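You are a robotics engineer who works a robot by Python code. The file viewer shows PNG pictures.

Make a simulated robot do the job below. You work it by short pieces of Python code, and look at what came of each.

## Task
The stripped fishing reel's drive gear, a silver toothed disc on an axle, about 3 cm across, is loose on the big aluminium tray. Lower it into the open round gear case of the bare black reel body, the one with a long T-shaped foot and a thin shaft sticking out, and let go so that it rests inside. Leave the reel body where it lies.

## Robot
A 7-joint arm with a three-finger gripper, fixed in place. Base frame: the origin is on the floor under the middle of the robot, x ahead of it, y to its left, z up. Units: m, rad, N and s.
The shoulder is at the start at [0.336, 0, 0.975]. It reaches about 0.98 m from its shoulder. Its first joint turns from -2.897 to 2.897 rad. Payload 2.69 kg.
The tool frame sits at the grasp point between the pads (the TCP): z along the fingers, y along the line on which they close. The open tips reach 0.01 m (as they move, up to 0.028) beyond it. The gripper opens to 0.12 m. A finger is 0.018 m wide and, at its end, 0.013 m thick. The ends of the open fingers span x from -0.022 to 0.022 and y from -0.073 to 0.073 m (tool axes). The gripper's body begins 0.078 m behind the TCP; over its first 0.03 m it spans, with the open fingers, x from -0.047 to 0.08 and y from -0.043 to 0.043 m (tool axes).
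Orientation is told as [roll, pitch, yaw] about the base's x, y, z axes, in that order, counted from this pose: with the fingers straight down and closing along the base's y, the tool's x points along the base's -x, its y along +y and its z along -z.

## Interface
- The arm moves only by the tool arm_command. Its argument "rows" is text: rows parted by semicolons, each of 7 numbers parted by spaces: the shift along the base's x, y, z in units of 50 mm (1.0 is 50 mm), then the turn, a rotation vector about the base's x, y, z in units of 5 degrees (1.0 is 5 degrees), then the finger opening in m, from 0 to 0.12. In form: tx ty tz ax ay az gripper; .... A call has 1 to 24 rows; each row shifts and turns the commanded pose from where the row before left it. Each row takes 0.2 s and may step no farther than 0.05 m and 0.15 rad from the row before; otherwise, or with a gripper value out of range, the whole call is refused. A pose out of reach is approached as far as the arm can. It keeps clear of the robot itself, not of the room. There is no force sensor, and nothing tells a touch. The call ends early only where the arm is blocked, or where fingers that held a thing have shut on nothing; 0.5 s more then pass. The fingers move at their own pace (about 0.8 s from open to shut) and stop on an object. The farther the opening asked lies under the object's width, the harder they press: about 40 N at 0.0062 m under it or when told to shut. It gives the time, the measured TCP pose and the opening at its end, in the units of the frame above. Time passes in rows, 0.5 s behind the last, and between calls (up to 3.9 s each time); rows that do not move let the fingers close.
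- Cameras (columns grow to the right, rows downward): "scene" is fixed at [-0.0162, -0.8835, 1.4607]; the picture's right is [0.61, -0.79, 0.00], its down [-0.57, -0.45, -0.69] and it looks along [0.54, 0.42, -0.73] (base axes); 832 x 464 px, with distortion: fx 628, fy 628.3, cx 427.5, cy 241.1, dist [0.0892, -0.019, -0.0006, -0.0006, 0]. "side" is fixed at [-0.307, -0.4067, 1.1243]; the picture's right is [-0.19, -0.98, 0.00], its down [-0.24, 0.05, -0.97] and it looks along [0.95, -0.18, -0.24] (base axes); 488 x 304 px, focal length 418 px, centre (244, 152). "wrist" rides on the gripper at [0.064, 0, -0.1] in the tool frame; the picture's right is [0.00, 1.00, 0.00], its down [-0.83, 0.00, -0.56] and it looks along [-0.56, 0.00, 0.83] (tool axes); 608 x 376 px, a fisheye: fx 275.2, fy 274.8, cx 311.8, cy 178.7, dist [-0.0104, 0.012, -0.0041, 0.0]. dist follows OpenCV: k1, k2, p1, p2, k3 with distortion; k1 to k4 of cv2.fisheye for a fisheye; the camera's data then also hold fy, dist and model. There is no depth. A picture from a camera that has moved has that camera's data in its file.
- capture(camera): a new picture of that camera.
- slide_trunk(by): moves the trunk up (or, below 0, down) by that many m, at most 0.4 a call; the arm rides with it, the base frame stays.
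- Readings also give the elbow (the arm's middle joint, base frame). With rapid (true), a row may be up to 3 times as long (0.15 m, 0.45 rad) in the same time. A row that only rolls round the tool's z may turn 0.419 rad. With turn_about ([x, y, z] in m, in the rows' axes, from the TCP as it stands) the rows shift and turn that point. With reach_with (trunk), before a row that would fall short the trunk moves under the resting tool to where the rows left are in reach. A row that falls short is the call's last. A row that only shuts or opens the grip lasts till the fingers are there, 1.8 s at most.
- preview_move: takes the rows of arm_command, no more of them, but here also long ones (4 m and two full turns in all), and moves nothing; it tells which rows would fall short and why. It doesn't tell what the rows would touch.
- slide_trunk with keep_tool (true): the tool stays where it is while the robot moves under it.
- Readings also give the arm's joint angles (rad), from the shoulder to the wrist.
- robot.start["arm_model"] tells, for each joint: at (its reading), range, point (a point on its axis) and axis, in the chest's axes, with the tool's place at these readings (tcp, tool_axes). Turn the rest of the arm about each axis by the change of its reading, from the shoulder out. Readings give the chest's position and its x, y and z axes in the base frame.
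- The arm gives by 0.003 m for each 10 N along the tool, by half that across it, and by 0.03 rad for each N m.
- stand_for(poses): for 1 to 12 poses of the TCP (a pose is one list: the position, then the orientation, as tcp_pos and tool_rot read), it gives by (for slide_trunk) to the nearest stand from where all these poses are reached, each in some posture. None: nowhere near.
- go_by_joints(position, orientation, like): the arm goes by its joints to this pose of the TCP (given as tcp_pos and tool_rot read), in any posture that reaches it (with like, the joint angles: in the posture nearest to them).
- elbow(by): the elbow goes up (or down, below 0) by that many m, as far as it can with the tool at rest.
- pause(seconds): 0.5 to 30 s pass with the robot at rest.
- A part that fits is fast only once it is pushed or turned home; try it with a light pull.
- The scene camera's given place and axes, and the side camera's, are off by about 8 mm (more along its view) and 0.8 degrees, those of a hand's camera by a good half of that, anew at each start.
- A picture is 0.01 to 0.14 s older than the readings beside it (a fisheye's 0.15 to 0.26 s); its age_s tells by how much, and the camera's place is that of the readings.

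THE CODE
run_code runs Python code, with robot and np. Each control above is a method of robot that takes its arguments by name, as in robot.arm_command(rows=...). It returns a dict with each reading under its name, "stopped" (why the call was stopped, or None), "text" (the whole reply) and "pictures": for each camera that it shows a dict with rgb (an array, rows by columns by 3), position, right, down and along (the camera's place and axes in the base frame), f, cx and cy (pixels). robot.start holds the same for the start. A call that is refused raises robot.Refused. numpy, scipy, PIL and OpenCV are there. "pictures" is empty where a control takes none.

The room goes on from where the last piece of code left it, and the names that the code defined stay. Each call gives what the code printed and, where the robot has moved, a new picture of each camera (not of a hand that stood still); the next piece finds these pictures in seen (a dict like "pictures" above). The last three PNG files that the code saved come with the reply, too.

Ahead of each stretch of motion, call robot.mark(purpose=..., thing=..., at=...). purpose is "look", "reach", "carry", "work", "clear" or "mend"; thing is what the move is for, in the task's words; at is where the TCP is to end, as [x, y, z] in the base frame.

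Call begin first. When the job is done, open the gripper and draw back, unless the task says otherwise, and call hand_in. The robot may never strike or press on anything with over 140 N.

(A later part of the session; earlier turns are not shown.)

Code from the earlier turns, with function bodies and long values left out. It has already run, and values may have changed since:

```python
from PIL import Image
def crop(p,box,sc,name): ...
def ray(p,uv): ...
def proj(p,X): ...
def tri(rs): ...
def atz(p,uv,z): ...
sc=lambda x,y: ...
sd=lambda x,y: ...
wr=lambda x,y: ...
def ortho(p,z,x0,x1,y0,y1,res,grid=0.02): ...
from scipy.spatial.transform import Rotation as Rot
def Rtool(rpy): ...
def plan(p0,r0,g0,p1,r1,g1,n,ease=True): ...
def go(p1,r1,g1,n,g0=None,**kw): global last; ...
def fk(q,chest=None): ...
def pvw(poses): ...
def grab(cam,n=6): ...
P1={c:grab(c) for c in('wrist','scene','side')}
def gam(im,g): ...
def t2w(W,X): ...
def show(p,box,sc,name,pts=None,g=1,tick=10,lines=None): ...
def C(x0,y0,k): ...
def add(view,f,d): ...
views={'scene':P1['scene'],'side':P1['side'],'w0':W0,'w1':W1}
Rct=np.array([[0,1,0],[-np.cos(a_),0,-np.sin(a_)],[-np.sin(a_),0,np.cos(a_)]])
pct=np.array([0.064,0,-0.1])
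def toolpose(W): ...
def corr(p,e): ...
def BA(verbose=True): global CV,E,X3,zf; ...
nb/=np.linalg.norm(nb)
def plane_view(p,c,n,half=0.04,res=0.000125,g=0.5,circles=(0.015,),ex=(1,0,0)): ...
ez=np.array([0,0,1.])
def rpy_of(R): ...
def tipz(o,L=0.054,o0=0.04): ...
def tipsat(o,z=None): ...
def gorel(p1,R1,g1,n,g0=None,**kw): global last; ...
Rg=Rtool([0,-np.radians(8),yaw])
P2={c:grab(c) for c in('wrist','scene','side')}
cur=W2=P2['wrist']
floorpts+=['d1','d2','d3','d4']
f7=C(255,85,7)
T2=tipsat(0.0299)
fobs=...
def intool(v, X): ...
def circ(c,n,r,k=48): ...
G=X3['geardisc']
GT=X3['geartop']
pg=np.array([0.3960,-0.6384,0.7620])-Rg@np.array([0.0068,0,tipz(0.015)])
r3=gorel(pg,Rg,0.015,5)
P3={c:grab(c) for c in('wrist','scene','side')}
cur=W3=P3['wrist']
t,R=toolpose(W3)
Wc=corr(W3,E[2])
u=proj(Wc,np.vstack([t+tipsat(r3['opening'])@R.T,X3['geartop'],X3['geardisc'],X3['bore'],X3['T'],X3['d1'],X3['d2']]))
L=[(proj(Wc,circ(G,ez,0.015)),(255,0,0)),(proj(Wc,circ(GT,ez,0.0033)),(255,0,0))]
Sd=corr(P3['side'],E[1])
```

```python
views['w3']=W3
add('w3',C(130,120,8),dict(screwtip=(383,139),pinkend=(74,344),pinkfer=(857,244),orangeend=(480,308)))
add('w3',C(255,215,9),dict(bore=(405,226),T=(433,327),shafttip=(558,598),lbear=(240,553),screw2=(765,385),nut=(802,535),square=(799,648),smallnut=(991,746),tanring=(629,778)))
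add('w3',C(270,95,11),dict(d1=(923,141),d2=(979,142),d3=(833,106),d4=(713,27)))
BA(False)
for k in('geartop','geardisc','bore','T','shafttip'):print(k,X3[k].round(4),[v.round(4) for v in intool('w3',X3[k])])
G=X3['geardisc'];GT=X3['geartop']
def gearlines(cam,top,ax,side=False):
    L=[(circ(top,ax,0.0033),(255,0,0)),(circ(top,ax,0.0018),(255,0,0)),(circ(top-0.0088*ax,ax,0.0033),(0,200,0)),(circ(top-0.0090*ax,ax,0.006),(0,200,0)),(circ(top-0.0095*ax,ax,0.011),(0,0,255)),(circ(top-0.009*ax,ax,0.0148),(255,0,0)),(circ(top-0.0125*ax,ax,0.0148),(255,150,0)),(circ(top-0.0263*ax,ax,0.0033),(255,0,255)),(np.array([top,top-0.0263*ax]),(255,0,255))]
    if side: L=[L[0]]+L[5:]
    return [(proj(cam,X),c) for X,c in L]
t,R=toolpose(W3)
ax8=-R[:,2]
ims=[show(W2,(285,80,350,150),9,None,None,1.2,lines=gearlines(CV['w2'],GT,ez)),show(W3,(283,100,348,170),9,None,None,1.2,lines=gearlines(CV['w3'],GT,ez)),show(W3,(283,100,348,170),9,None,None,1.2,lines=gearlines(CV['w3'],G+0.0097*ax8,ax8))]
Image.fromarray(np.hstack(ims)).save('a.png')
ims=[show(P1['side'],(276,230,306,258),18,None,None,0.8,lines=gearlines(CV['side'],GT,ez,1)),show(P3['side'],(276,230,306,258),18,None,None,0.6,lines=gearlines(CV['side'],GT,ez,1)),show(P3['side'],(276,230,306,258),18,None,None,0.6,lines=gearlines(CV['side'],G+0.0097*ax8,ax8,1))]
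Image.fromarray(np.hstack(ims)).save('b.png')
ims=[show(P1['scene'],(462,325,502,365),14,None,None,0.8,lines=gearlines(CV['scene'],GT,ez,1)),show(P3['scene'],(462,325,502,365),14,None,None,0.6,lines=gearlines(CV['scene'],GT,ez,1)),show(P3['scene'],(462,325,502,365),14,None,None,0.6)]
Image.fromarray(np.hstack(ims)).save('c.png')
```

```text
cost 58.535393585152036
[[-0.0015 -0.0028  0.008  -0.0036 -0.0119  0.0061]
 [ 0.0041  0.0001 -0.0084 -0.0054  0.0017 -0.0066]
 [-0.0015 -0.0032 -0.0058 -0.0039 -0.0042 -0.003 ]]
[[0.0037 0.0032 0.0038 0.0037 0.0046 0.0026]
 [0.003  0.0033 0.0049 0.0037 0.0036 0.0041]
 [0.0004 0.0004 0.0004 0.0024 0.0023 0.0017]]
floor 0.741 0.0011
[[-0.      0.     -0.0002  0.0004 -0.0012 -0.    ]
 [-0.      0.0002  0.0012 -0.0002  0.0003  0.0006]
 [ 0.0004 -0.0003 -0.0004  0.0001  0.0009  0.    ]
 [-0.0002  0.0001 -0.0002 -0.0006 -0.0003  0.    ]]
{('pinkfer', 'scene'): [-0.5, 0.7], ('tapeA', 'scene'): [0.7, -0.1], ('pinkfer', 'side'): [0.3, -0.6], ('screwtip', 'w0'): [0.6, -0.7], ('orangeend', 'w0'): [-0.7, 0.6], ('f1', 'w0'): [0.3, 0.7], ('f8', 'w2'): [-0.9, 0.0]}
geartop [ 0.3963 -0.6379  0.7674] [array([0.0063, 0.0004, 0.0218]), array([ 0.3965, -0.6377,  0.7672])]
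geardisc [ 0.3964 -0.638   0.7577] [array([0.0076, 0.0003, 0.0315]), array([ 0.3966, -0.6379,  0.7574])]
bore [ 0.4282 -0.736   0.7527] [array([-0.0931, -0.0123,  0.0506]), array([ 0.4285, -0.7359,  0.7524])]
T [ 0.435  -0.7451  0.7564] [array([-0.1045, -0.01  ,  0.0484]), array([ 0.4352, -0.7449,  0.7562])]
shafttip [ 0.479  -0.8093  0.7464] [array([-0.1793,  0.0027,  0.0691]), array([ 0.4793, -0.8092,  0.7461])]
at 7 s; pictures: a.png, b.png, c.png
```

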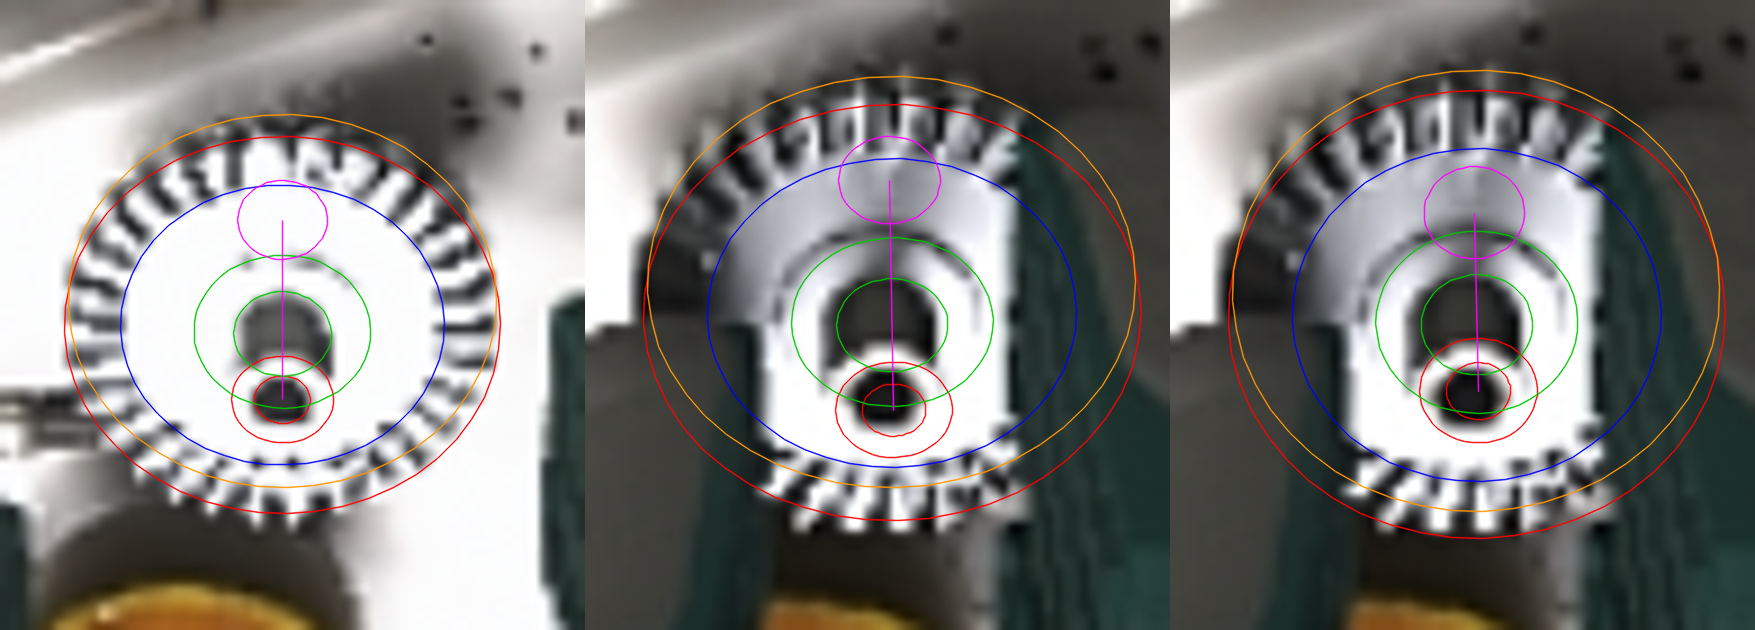

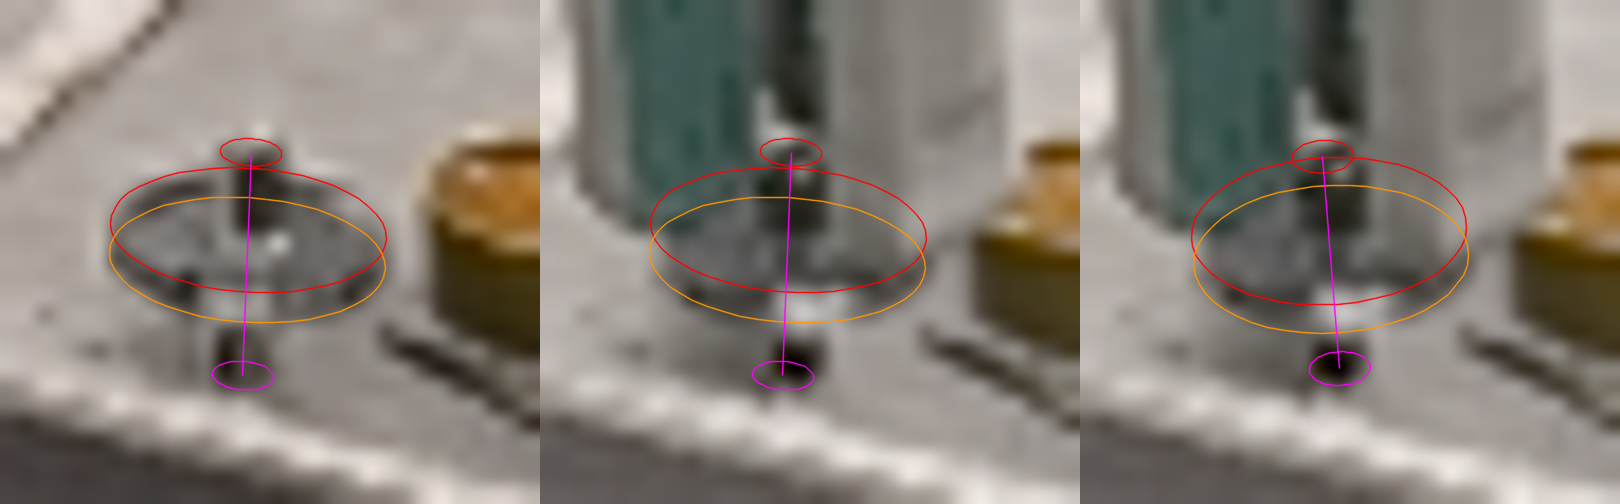

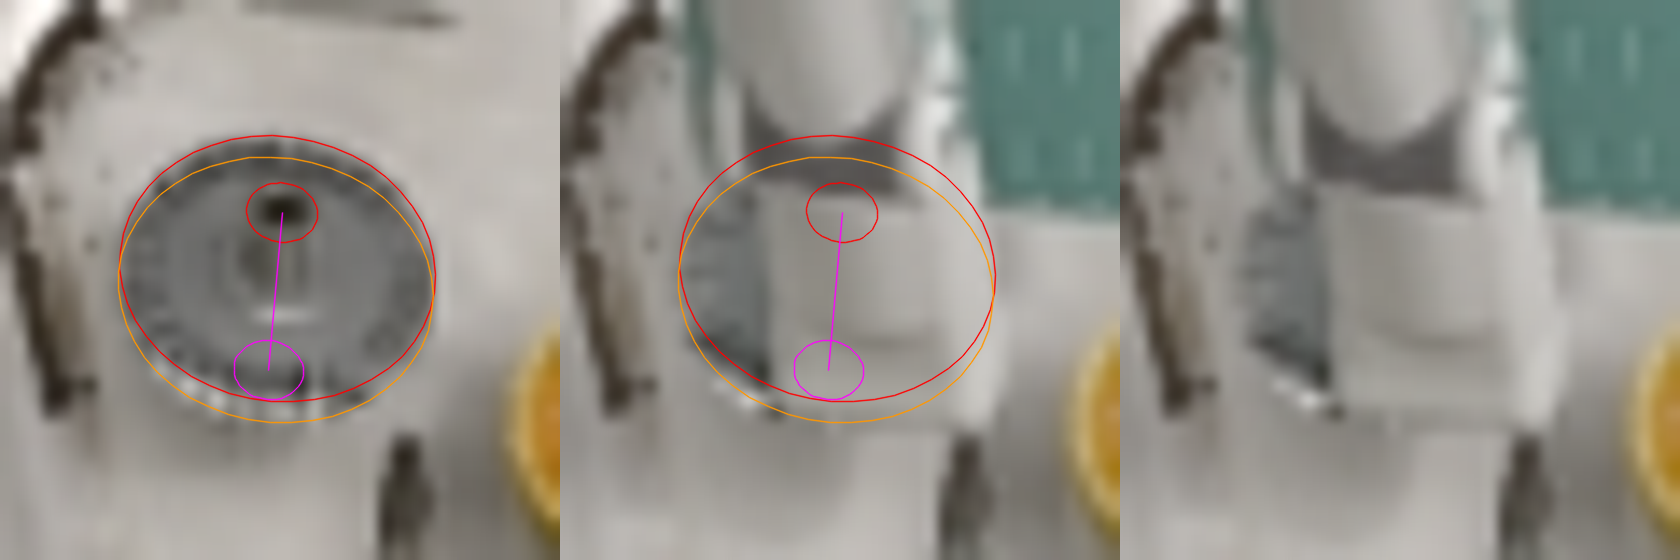

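```python
def tipz(o,L=0.0653,o0=0.03): return 0.028-L+np.sqrt(L*L-((o-o0)/2)**2)
t,R=toolpose(W3)
pg=t+R@np.array([-0.0008,-0.0005,0])+[0,0,0.0017]
robot.mark(purpose="mend",thing="the drive gear",at=[float(v) for v in pg])
r4=gorel(pg,R,0.015,2,g0=0.015)
P4={c:grab(c) for c in('wrist','scene','side')}
cur=W4=P4['wrist'];t,R=toolpose(W4);print(pg,t,rpy_of(R))
Wc=corr(W4,E[2])
u=proj(Wc,np.vstack([t+tipsat(0.015)@R.T,X3['d1'],X3['d2']]))
Image.fromarray(np.hstack([show(W3,(278,95,365,180),9,None,None,1.1),show(W4,(278,95,365,180),9,None,u,1.1,lines=gearlines(Wc,GT,ez))])).save('a.png')
ims=[show(p['side'],(276,230,306,258),18,None,None,0.7,lines=gearlines(CV['side'],GT,ez,1)) for p in (P1,P3,P4)]
Image.fromarray(np.hstack(ims)).save('b.png')
```

```text
delta [-0.0001 -0.0009  0.0018]
time_s: 7.8
tcp_pos: [0.3965, -0.6433, 0.7908]
tool_rot: [0.004, -0.14, -1.138]
opening: 0.0136
joint angles: [1.248, 0.873, -0.414, 1.401, 0.503, 0.84, -0.691]
elbow: [0.4244, -0.3113, 1.201]
joints allow a turn about the tool's z of: [4.014, -3.316]
trunk travel left (down, up): [-0.271, 0.315]
chest position: [0.3378, -0.0019, 0.9728]
chest axes: [[1.0, 0.0, -0.0009], [0.0, 1.0, 0.0011], [0.0009, -0.0011, 1.0]] None
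[ 0.39741766 -0.64179799  0.79151089] [ 0.39800961 -0.64334009  0.7899825 ] [ 0.0026138  -0.13966188 -1.13433239]
at 8 s; pictures: scene, wrist, side, a.png, b.png
```

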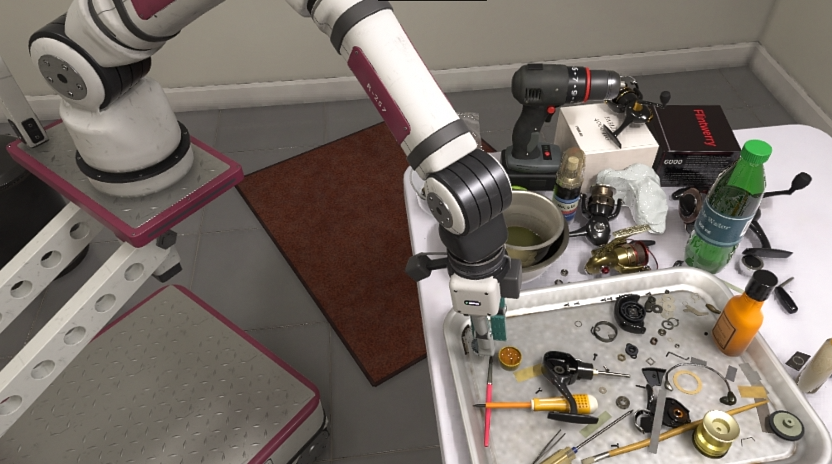

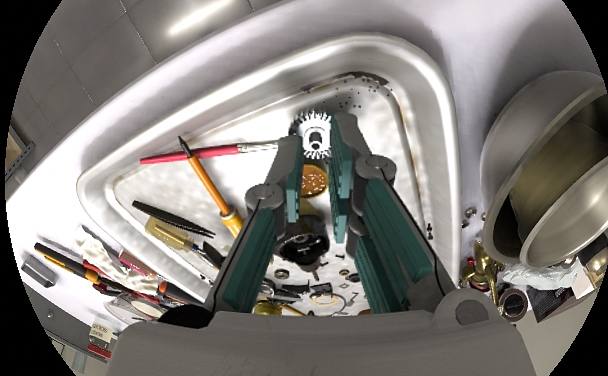

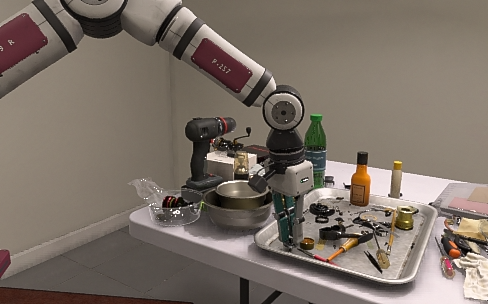

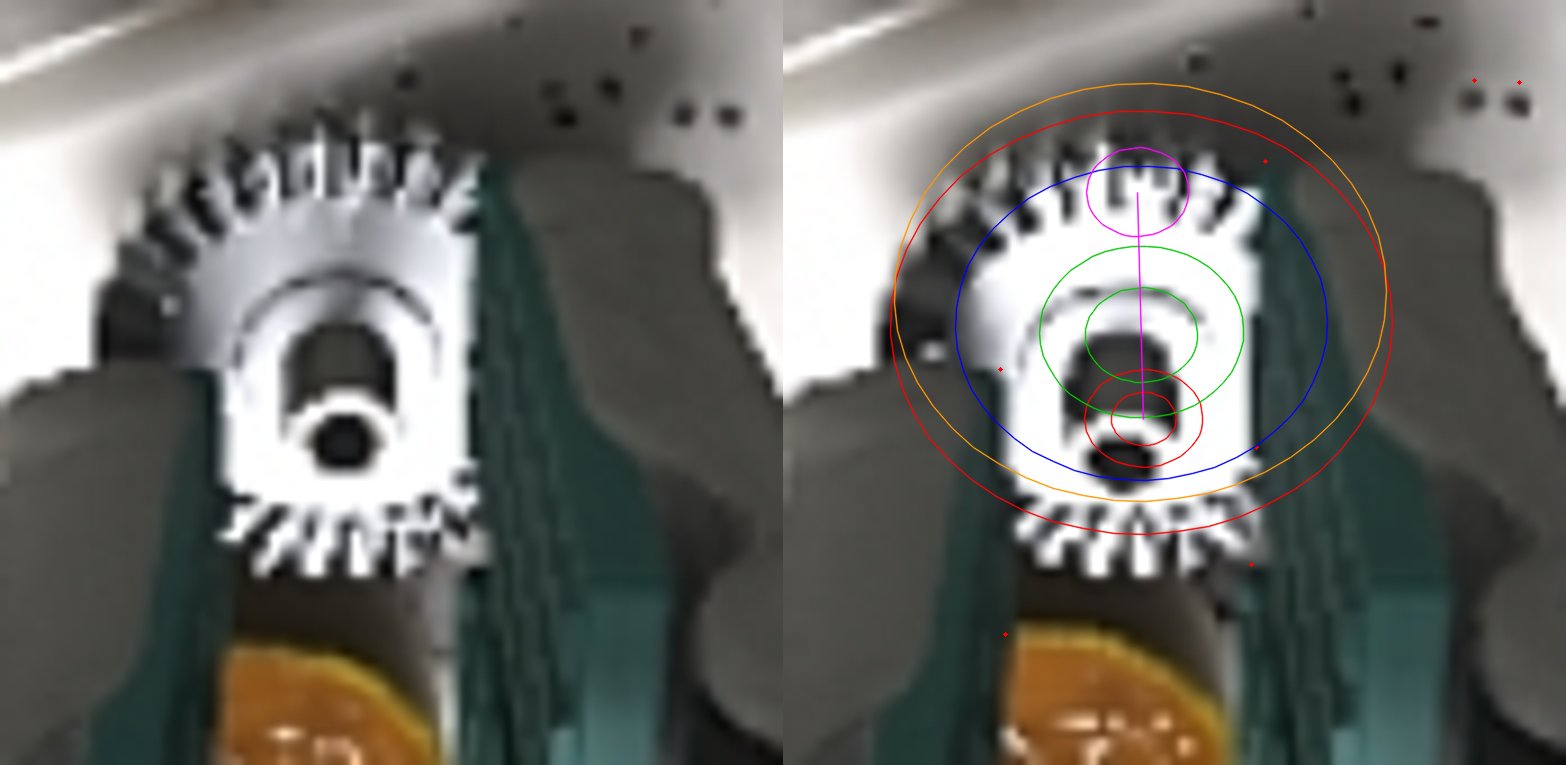

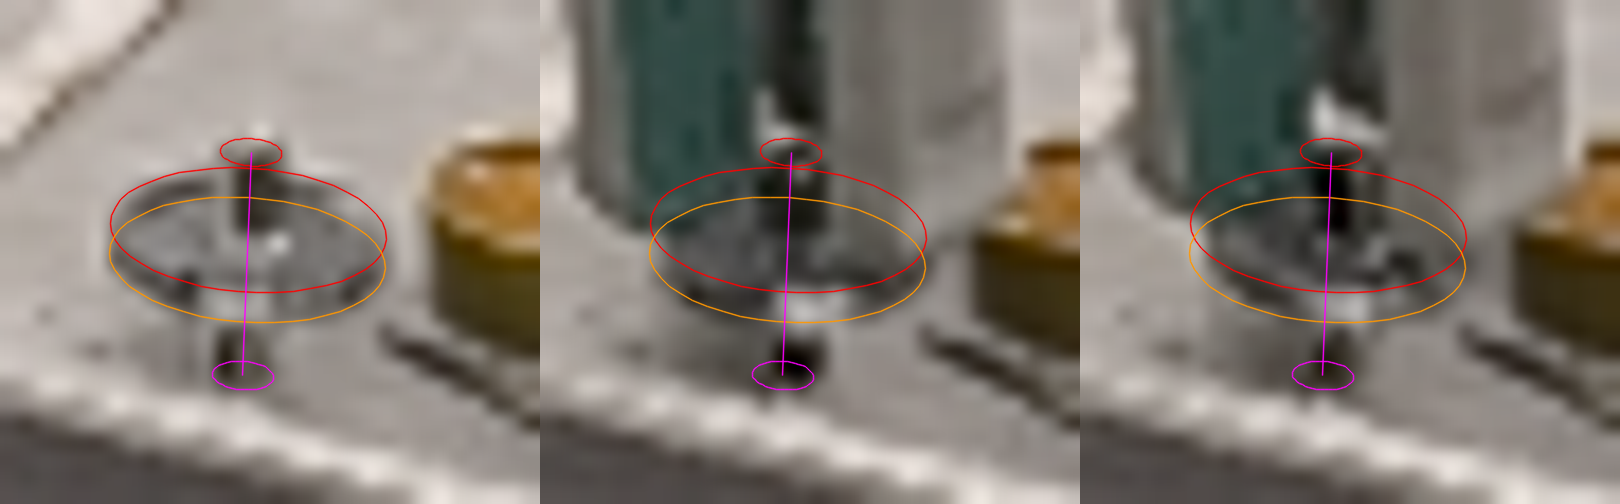

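```python
robot.mark(purpose="reach",thing="the drive gear",at=[float(v) for v in r4['tcp_pos']])
last=r5=robot.arm_command(rows="0 0 0 0 0 0 0.008; 0 0 0 0 0 0 0.002")
print(r5['text'],r5['stopped'])
P5={c:grab(c) for c in('wrist','scene','side')}
cur=W5=P5['wrist'];t,R=toolpose(W5);print(t,rpy_of(R))
Image.fromarray(np.hstack([show(W4,(278,95,365,180),9,None,None,1.1),show(W5,(278,95,365,180),9,None,None,1.1)])).save('a.png')
ims=[show(p['side'],(276,230,306,258),18,None,None,0.7) for p in (P1,P4,P5)]
Image.fromarray(np.hstack(ims)).save('b.png')
```

```text
time_s: 8.7
tcp_pos: [0.3967, -0.6431, 0.7905]
tool_rot: [0.002, -0.139, -1.138]
opening: 0.0067
joint angles: [1.246, 0.874, -0.415, 1.4, 0.501, 0.841, -0.688]
elbow: [0.4267, -0.3085, 1.2007]
joints allow a turn about the tool's z of: [4.014, -3.316]
trunk travel left (down, up): [-0.271, 0.315]
chest position: [0.3378, -0.0018, 0.9728]
chest axes: [[1.0, 0.0, -0.0009], [0.0, 1.0, 0.0011], [0.0009, -0.0011, 1.0]] None
[ 0.39816115 -0.64212402  0.79106201] [ 0.00116572 -0.13679538 -1.13299194]
at 9 s; pictures: scene, wrist, side, a.png, b.png
```

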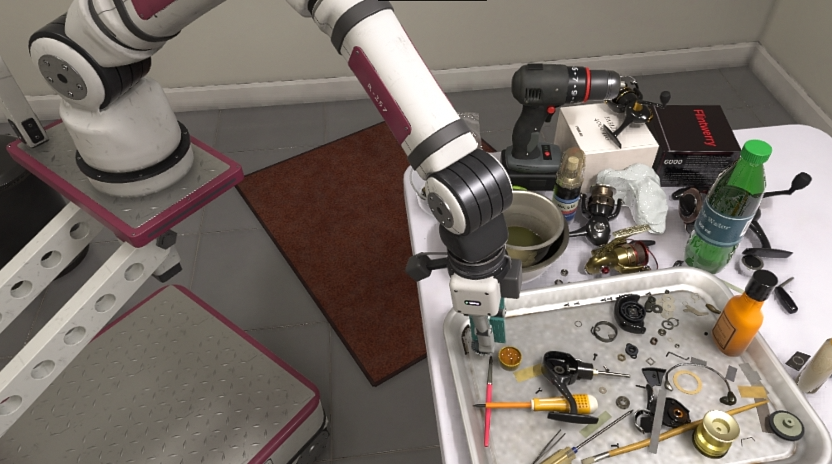

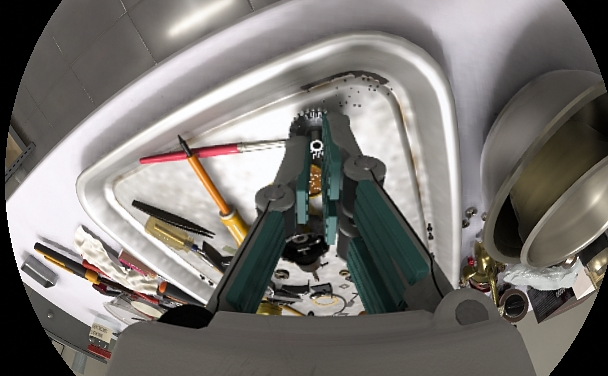

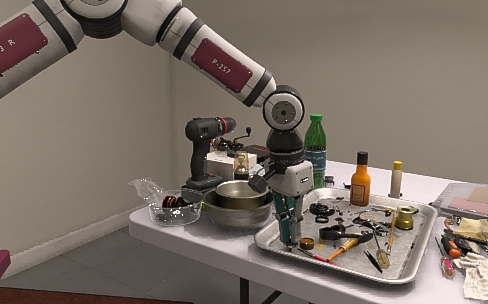

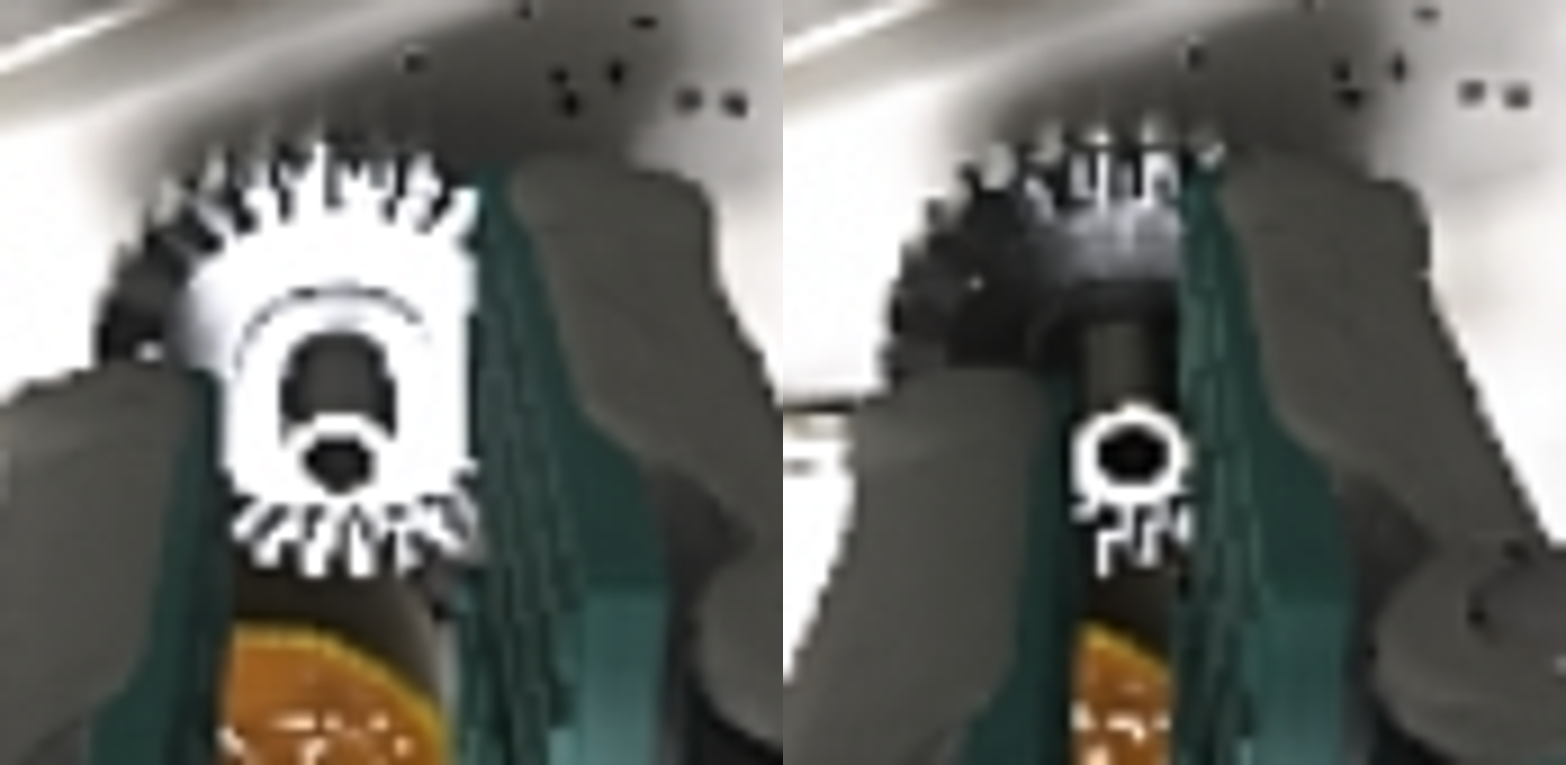

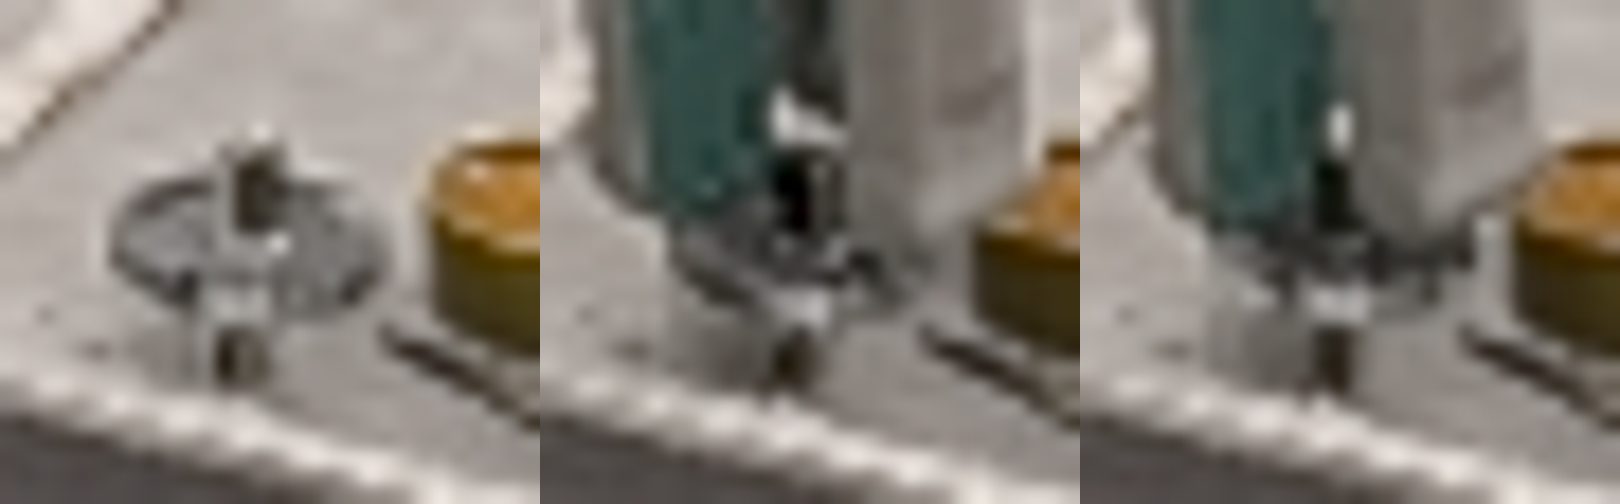

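```python
TC=corr(dict(W5,position=pct,right=Rct[0],down=Rct[1],along=Rct[2]),E[2])  # wrist camera in the tool frame
gt=atz(TC,(316.3,144.8),0.0217);print('top in tool',gt)
ims=[]
for a in (4,8):
    ax=np.array([-np.sin(np.radians(a)),0,-np.cos(np.radians(a))])
    ims.append(show(W5,(283,100,348,170),12,None,None,0.6,lines=gearlines(TC,gt,ax)))
Image.fromarray(np.hstack(ims)).save('a.png')
a=7;gax=np.array([-np.sin(np.radians(a)),0,-np.cos(np.radians(a))])
gb=gt-0.0263*gax
t0=np.array([0.3977,-0.6422,0.7908]);Rs=Rtool([0.002,-0.1385,-1.1336])
print('bottom now',t0+Rs@gb)
v=np.cross(Rs@gax,nb);rv=v/np.linalg.norm(v)*np.arcsin(np.linalg.norm(v))
Rp=Rot.from_rotvec(rv).as_matrix()@Rs
B=X3['bore']
ph=B+0.020*nb-Rp@gb
print(ph,rpy_of(Rp),Rp[:,2],'wrist dist',np.linalg.norm(ph-0.2354*Rp[:,2]-np.array([0.3369,-0.0016,0.9743])))
def bez_rows(P,rv,n,g):
    tt=np.linspace(0,1,n+1);u=tt*tt*(3-2*tt)*0.7+0.3*tt
    X=sum(c*np.outer((1-u)**(3-i)*u**i,P[i]) for i,c in enumerate((1,3,3,1)))
    w=u*u*(3-2*u)
    return '; '.join(' '.join('%.5f'%x for x in list((X[i+1]-X[i])/0.05)+list(np.degrees(rv*(w[i+1]-w[i]))/5)+[g]) for i in range(n)),X,w
rows,X,w=bez_rows([t0,t0+[0,0,0.055],ph+[-0.008,0.03,0.014],ph],rv,11,0.002)
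for x,ww in zip(X,w): print((x+Rot.from_rotvec(rv*ww).as_matrix()@Rs@gb).round(4))
print(robot.preview_move(rows=rows+'; %.4f %.4f %.4f 0 0 0 0.002'%tuple(-nb*0.028/0.05))['text'])
```

```text
top in tool [0.00652693 0.00012561 0.0217    ]
bottom now [ 0.39661359 -0.63935295  0.74211055]
[ 0.43918787 -0.7434716   0.82016254] [-0.10109434 -0.01132497 -1.12729959] [-0.08632404 -0.05348269 -0.99483052] wrist dist 0.743836053475126
[ 0.3966 -0.6394  0.7421]
[ 0.3968 -0.6397  0.7489]
[ 0.3976 -0.6419  0.7586]
[ 0.3997 -0.6473  0.7686]
[ 0.4032 -0.6567  0.7766]
[ 0.4081 -0.6696  0.7817]
[ 0.4136 -0.6848  0.7835]
[ 0.4191 -0.7003  0.7827]
[ 0.4239 -0.7143  0.7802]
[ 0.4276 -0.7254  0.7771]
[ 0.4299 -0.7331  0.7743]
[ 0.431  -0.7372  0.7725]
every row is in reach
at 9 s; pictures: scene, wrist, side, a.png
```

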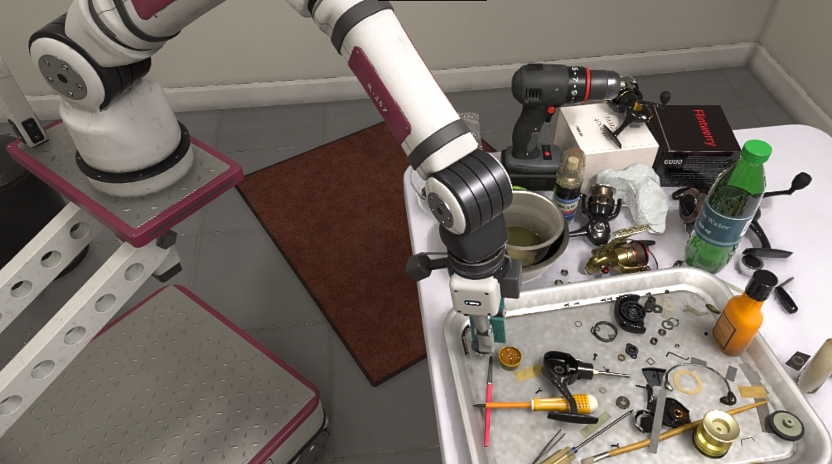

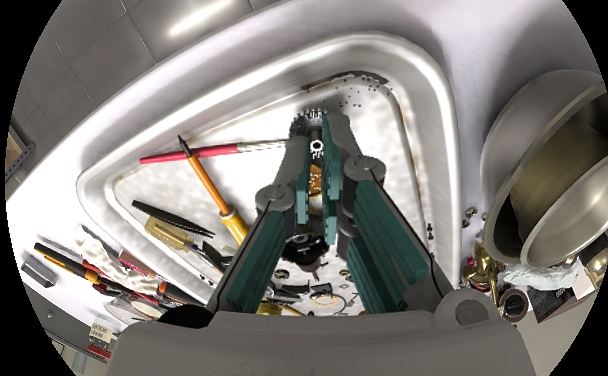

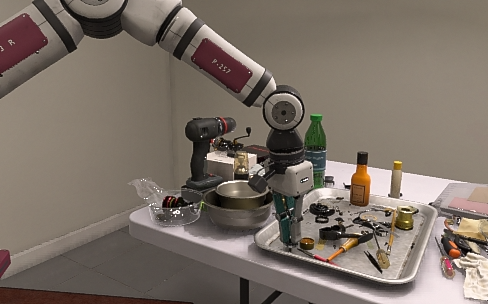

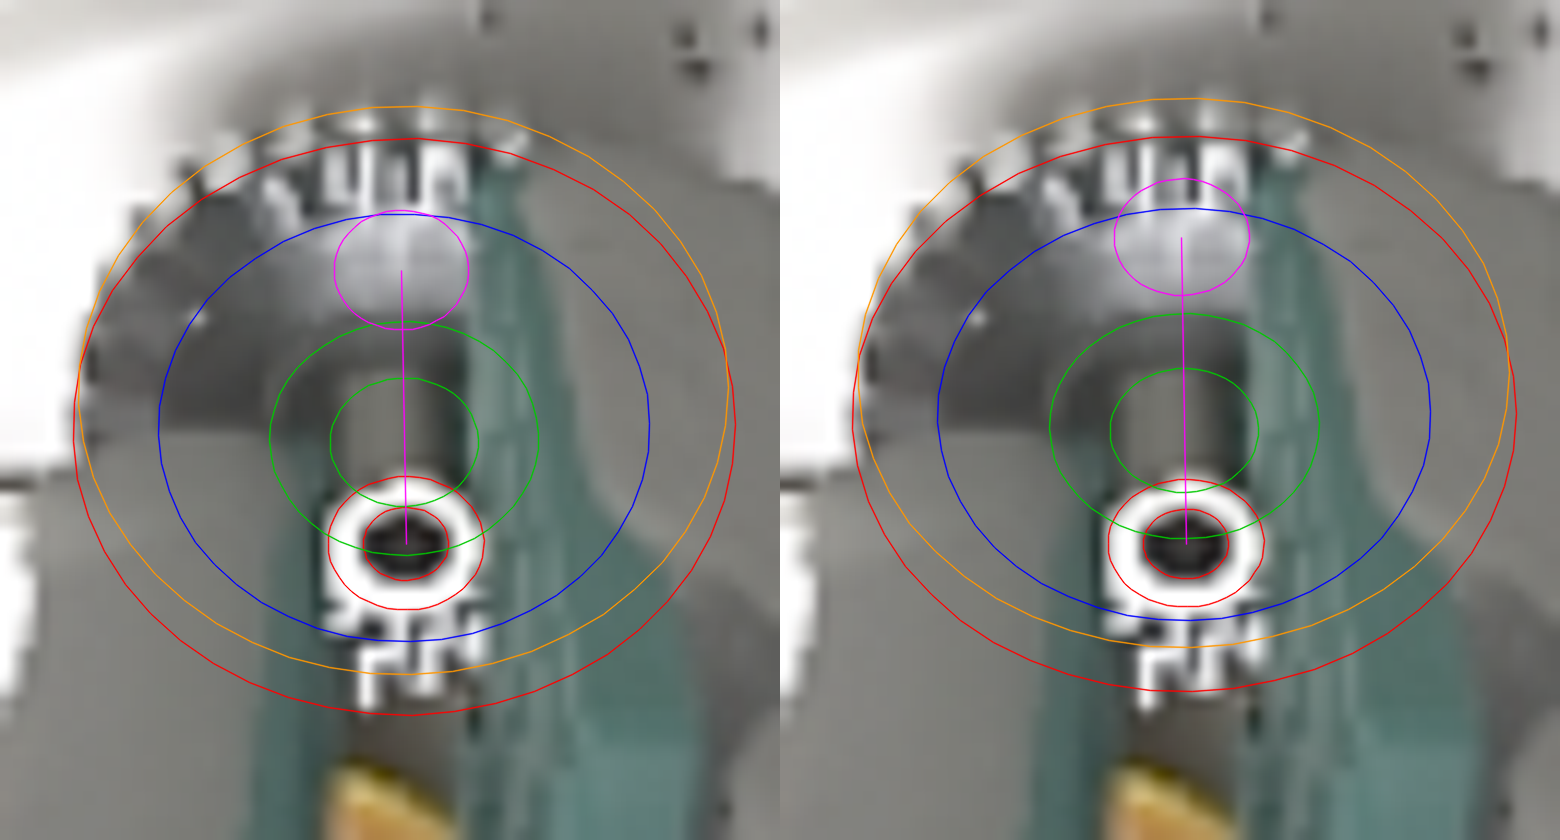

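```python
Rex=Rot.from_rotvec(np.radians(-2.2)*np.array([0.992,0.124,0])).as_matrix()
Rp2=Rex@Rp
ph=B+0.020*nb-Rp2@gb
print(Rp2[:,2],'wrist dist',np.linalg.norm(ph-0.2354*Rp2[:,2]-np.array([0.3369,-0.0016,0.9743])))
rv=Rot.from_matrix(Rp2@Rs.T).as_rotvec()
rows,X,w=bez_rows([t0,t0+[0,0,0.055],ph+[-0.008,0.03,0.014],ph],rv,12,0.002)
assert Rp2[1,2]<-0.08
robot.mark(purpose="carry",thing="the drive gear",at=[float(v) for v in ph-0.026*nb])
last=r6=robot.arm_command(rows=rows)
print(r6['text'],r6['stopped'])
P6={c:grab(c) for c in('wrist','scene','side')}
cur=W6=P6['wrist'];t,R=toolpose(W6);print(ph,rpy_of(Rp2),t,rpy_of(R))
Wc=corr(W6,E[2])
show(W6,(255,65,375,185),9,'a.png',None,0.6,lines=[(proj(Wc,circ(B,nb,r)),(255,0,0)) for r in(0.0035,0.0065)])
show(P6['side'],(300,200,360,250),20,'b.png',None,0.6,lines=gearlines(CV['side'],t+R@gt,R@gax,1))
show(P6['scene'],(530,325,610,395),14,'c.png',None,0.6,lines=gearlines(CV['scene'],t+R@gt,R@gax,1))
```

```text
[-0.08159243 -0.09133558 -0.99247191] wrist dist 0.7330604361727355
time_s: 11.5
tcp_pos: [0.4383, -0.7427, 0.8214]
tool_rot: [-0.112, -0.048, -1.138]
opening: 0.0067
joint angles: [1.286, 1.237, -0.497, 0.531, 0.386, 1.344, -0.377]
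elbow: [0.4265, -0.3713, 1.07]
joints allow a turn about the tool's z of: [3.491, -2.793]
trunk travel left (down, up): [-0.271, 0.315]
chest position: [0.3378, -0.0021, 0.9728]
chest axes: [[1.0, 0.0, -0.0009], [0.0, 1.0, 0.0013], [0.0009, -0.0013, 1.0]] None
[ 0.43896025 -0.74165062  0.82040581] [-0.11314925 -0.04777144 -1.12694337] [ 0.43798229 -0.74177864  0.82067571] [-0.11286489 -0.04880905 -1.13407777]
at 12 s; pictures: scene, wrist, side, a.png, b.png, c.png
```

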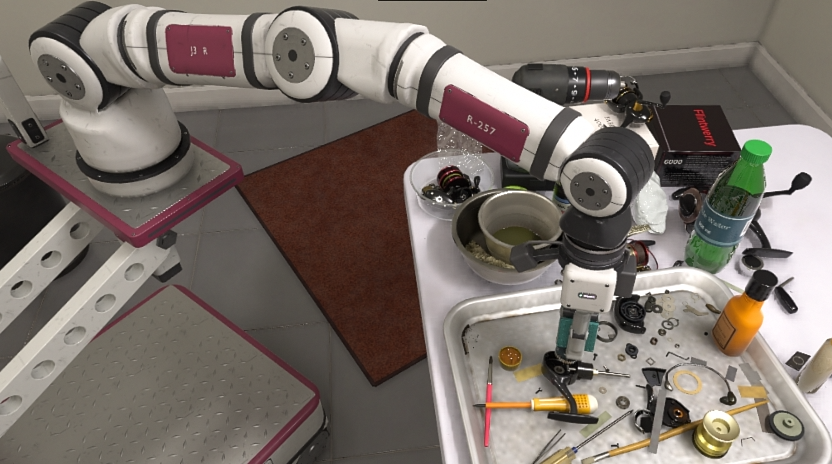

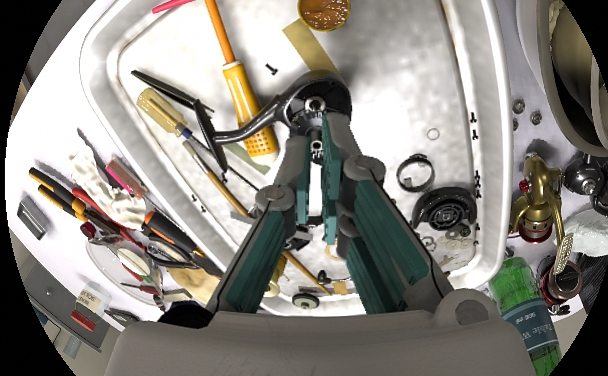

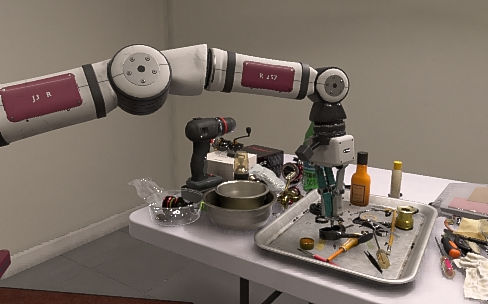

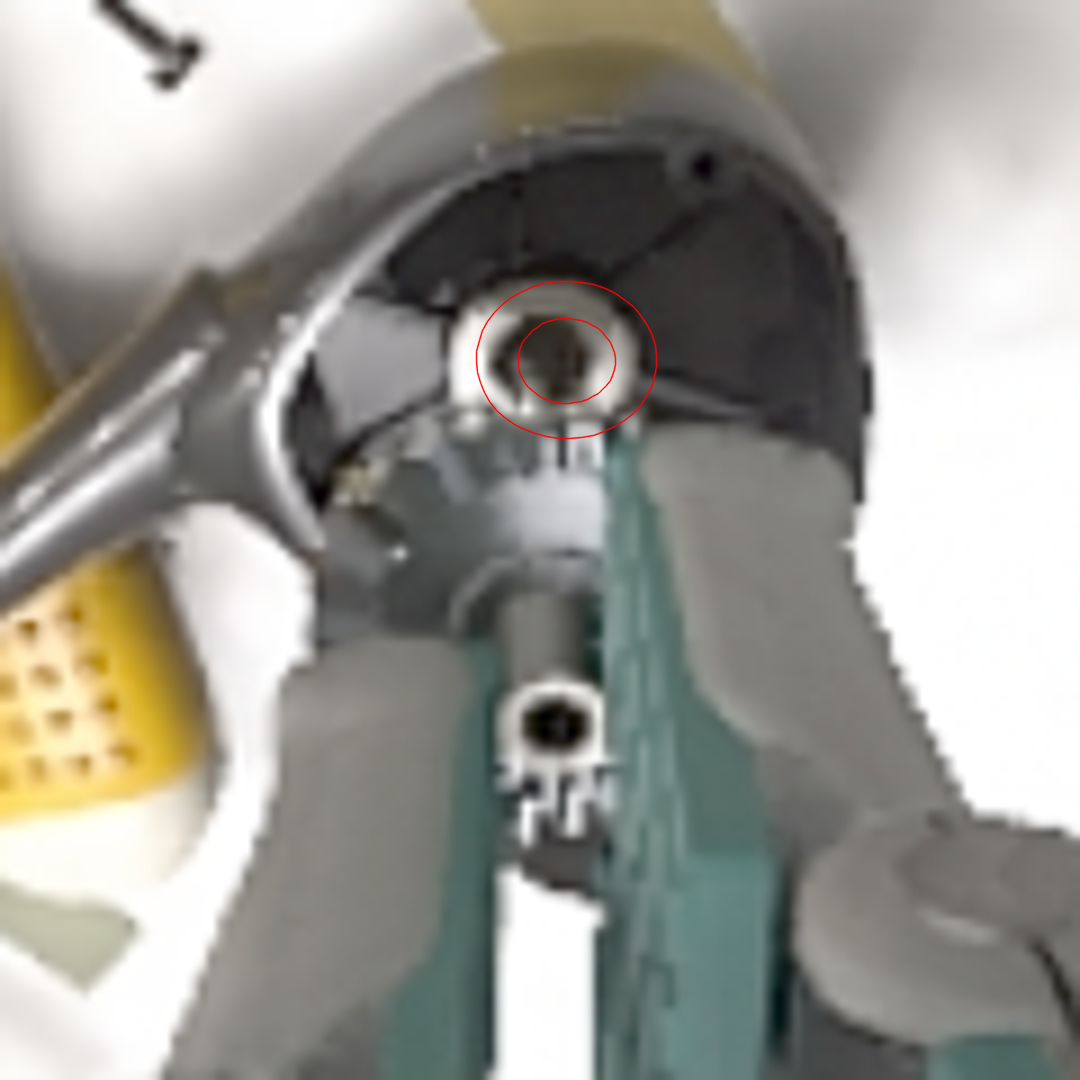

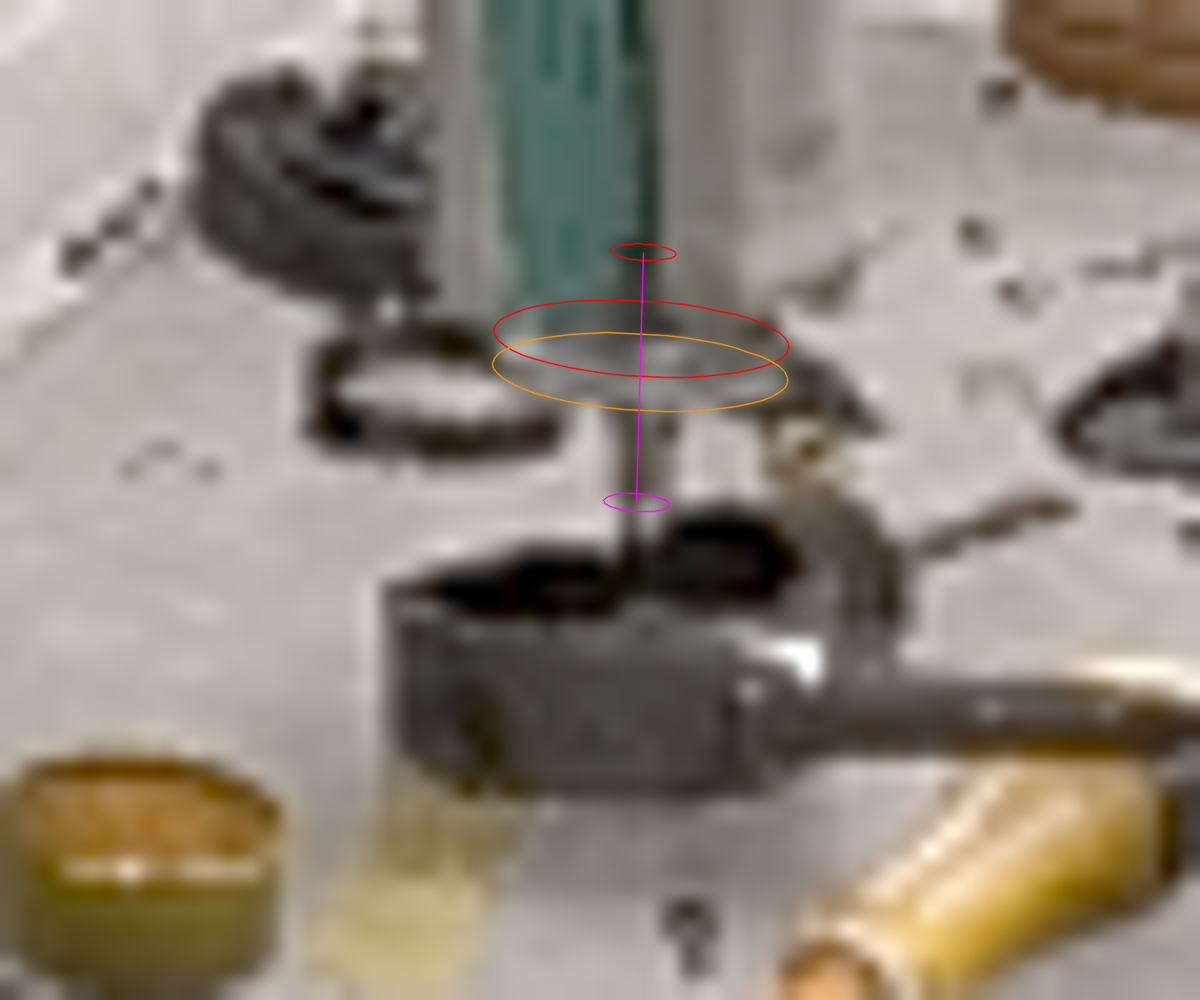

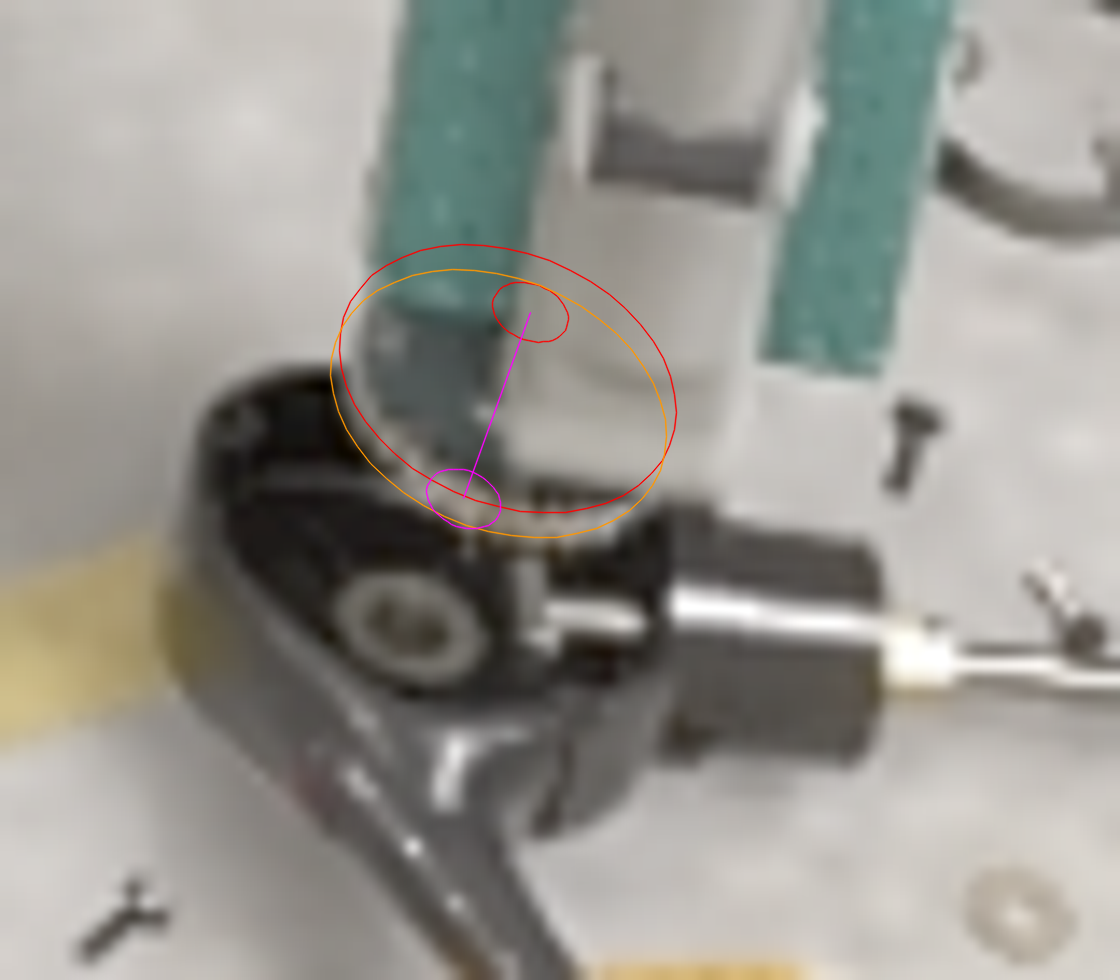

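```python
print({k:proj(Wc,X3[k])[0].round(1).tolist() for k in X3})
show(W6,(190,0,360,180),6,'a.png',None,0.7)
show(W6,(285,110,485,320),6,'b.png',None,0.8)
show(W6,(290,75,345,125),20,'c.png',None,0.7)
```

```text
{'screwtip': [200.2, -36.0], 'pinkend': [153.4, 10.1], 'pinkfer': [257.3, -23.4], 'orangeend': [206.9, -14.2], 'thinring': [434.9, 133.4], 'square': [368.6, 221.9], 'tanring': [342.8, 250.3], 'dot': [412.1, 269.0], 'wheel': [306.9, 304.9], 'spool': [263.0, 287.1], 'rotor': [447.3, 216.7], 'nut2': [401.1, 229.0], 'smallnut': [394.5, 247.4], 'tapeA': [284.5, 28.7], 'bushing': [384.8, 205.9], 'bore': [317.4, 104.6], 'washer': [305.8, 165.3], 'lbear': [290.9, 190.7], 'shafttip': [335.4, 202.0], 'screw1': [273.5, 68.6], 'screw2': [366.8, 157.8], 'nut': [370.3, 192.7], 'T': [320.3, 122.4], 'geartop': [339.5, -62.2], 'geardisc': [340.0, -58.1], 'grease': [325.7, 5.4], 'd1': [376.8, -63.1], 'd2': [381.7, -62.6], 'd3': [368.6, -66.4], 'd4': [357.9, -73.5], 'd5': [358.5, -82.6]}
at 12 s; pictures: a.png, b.png, c.png
```

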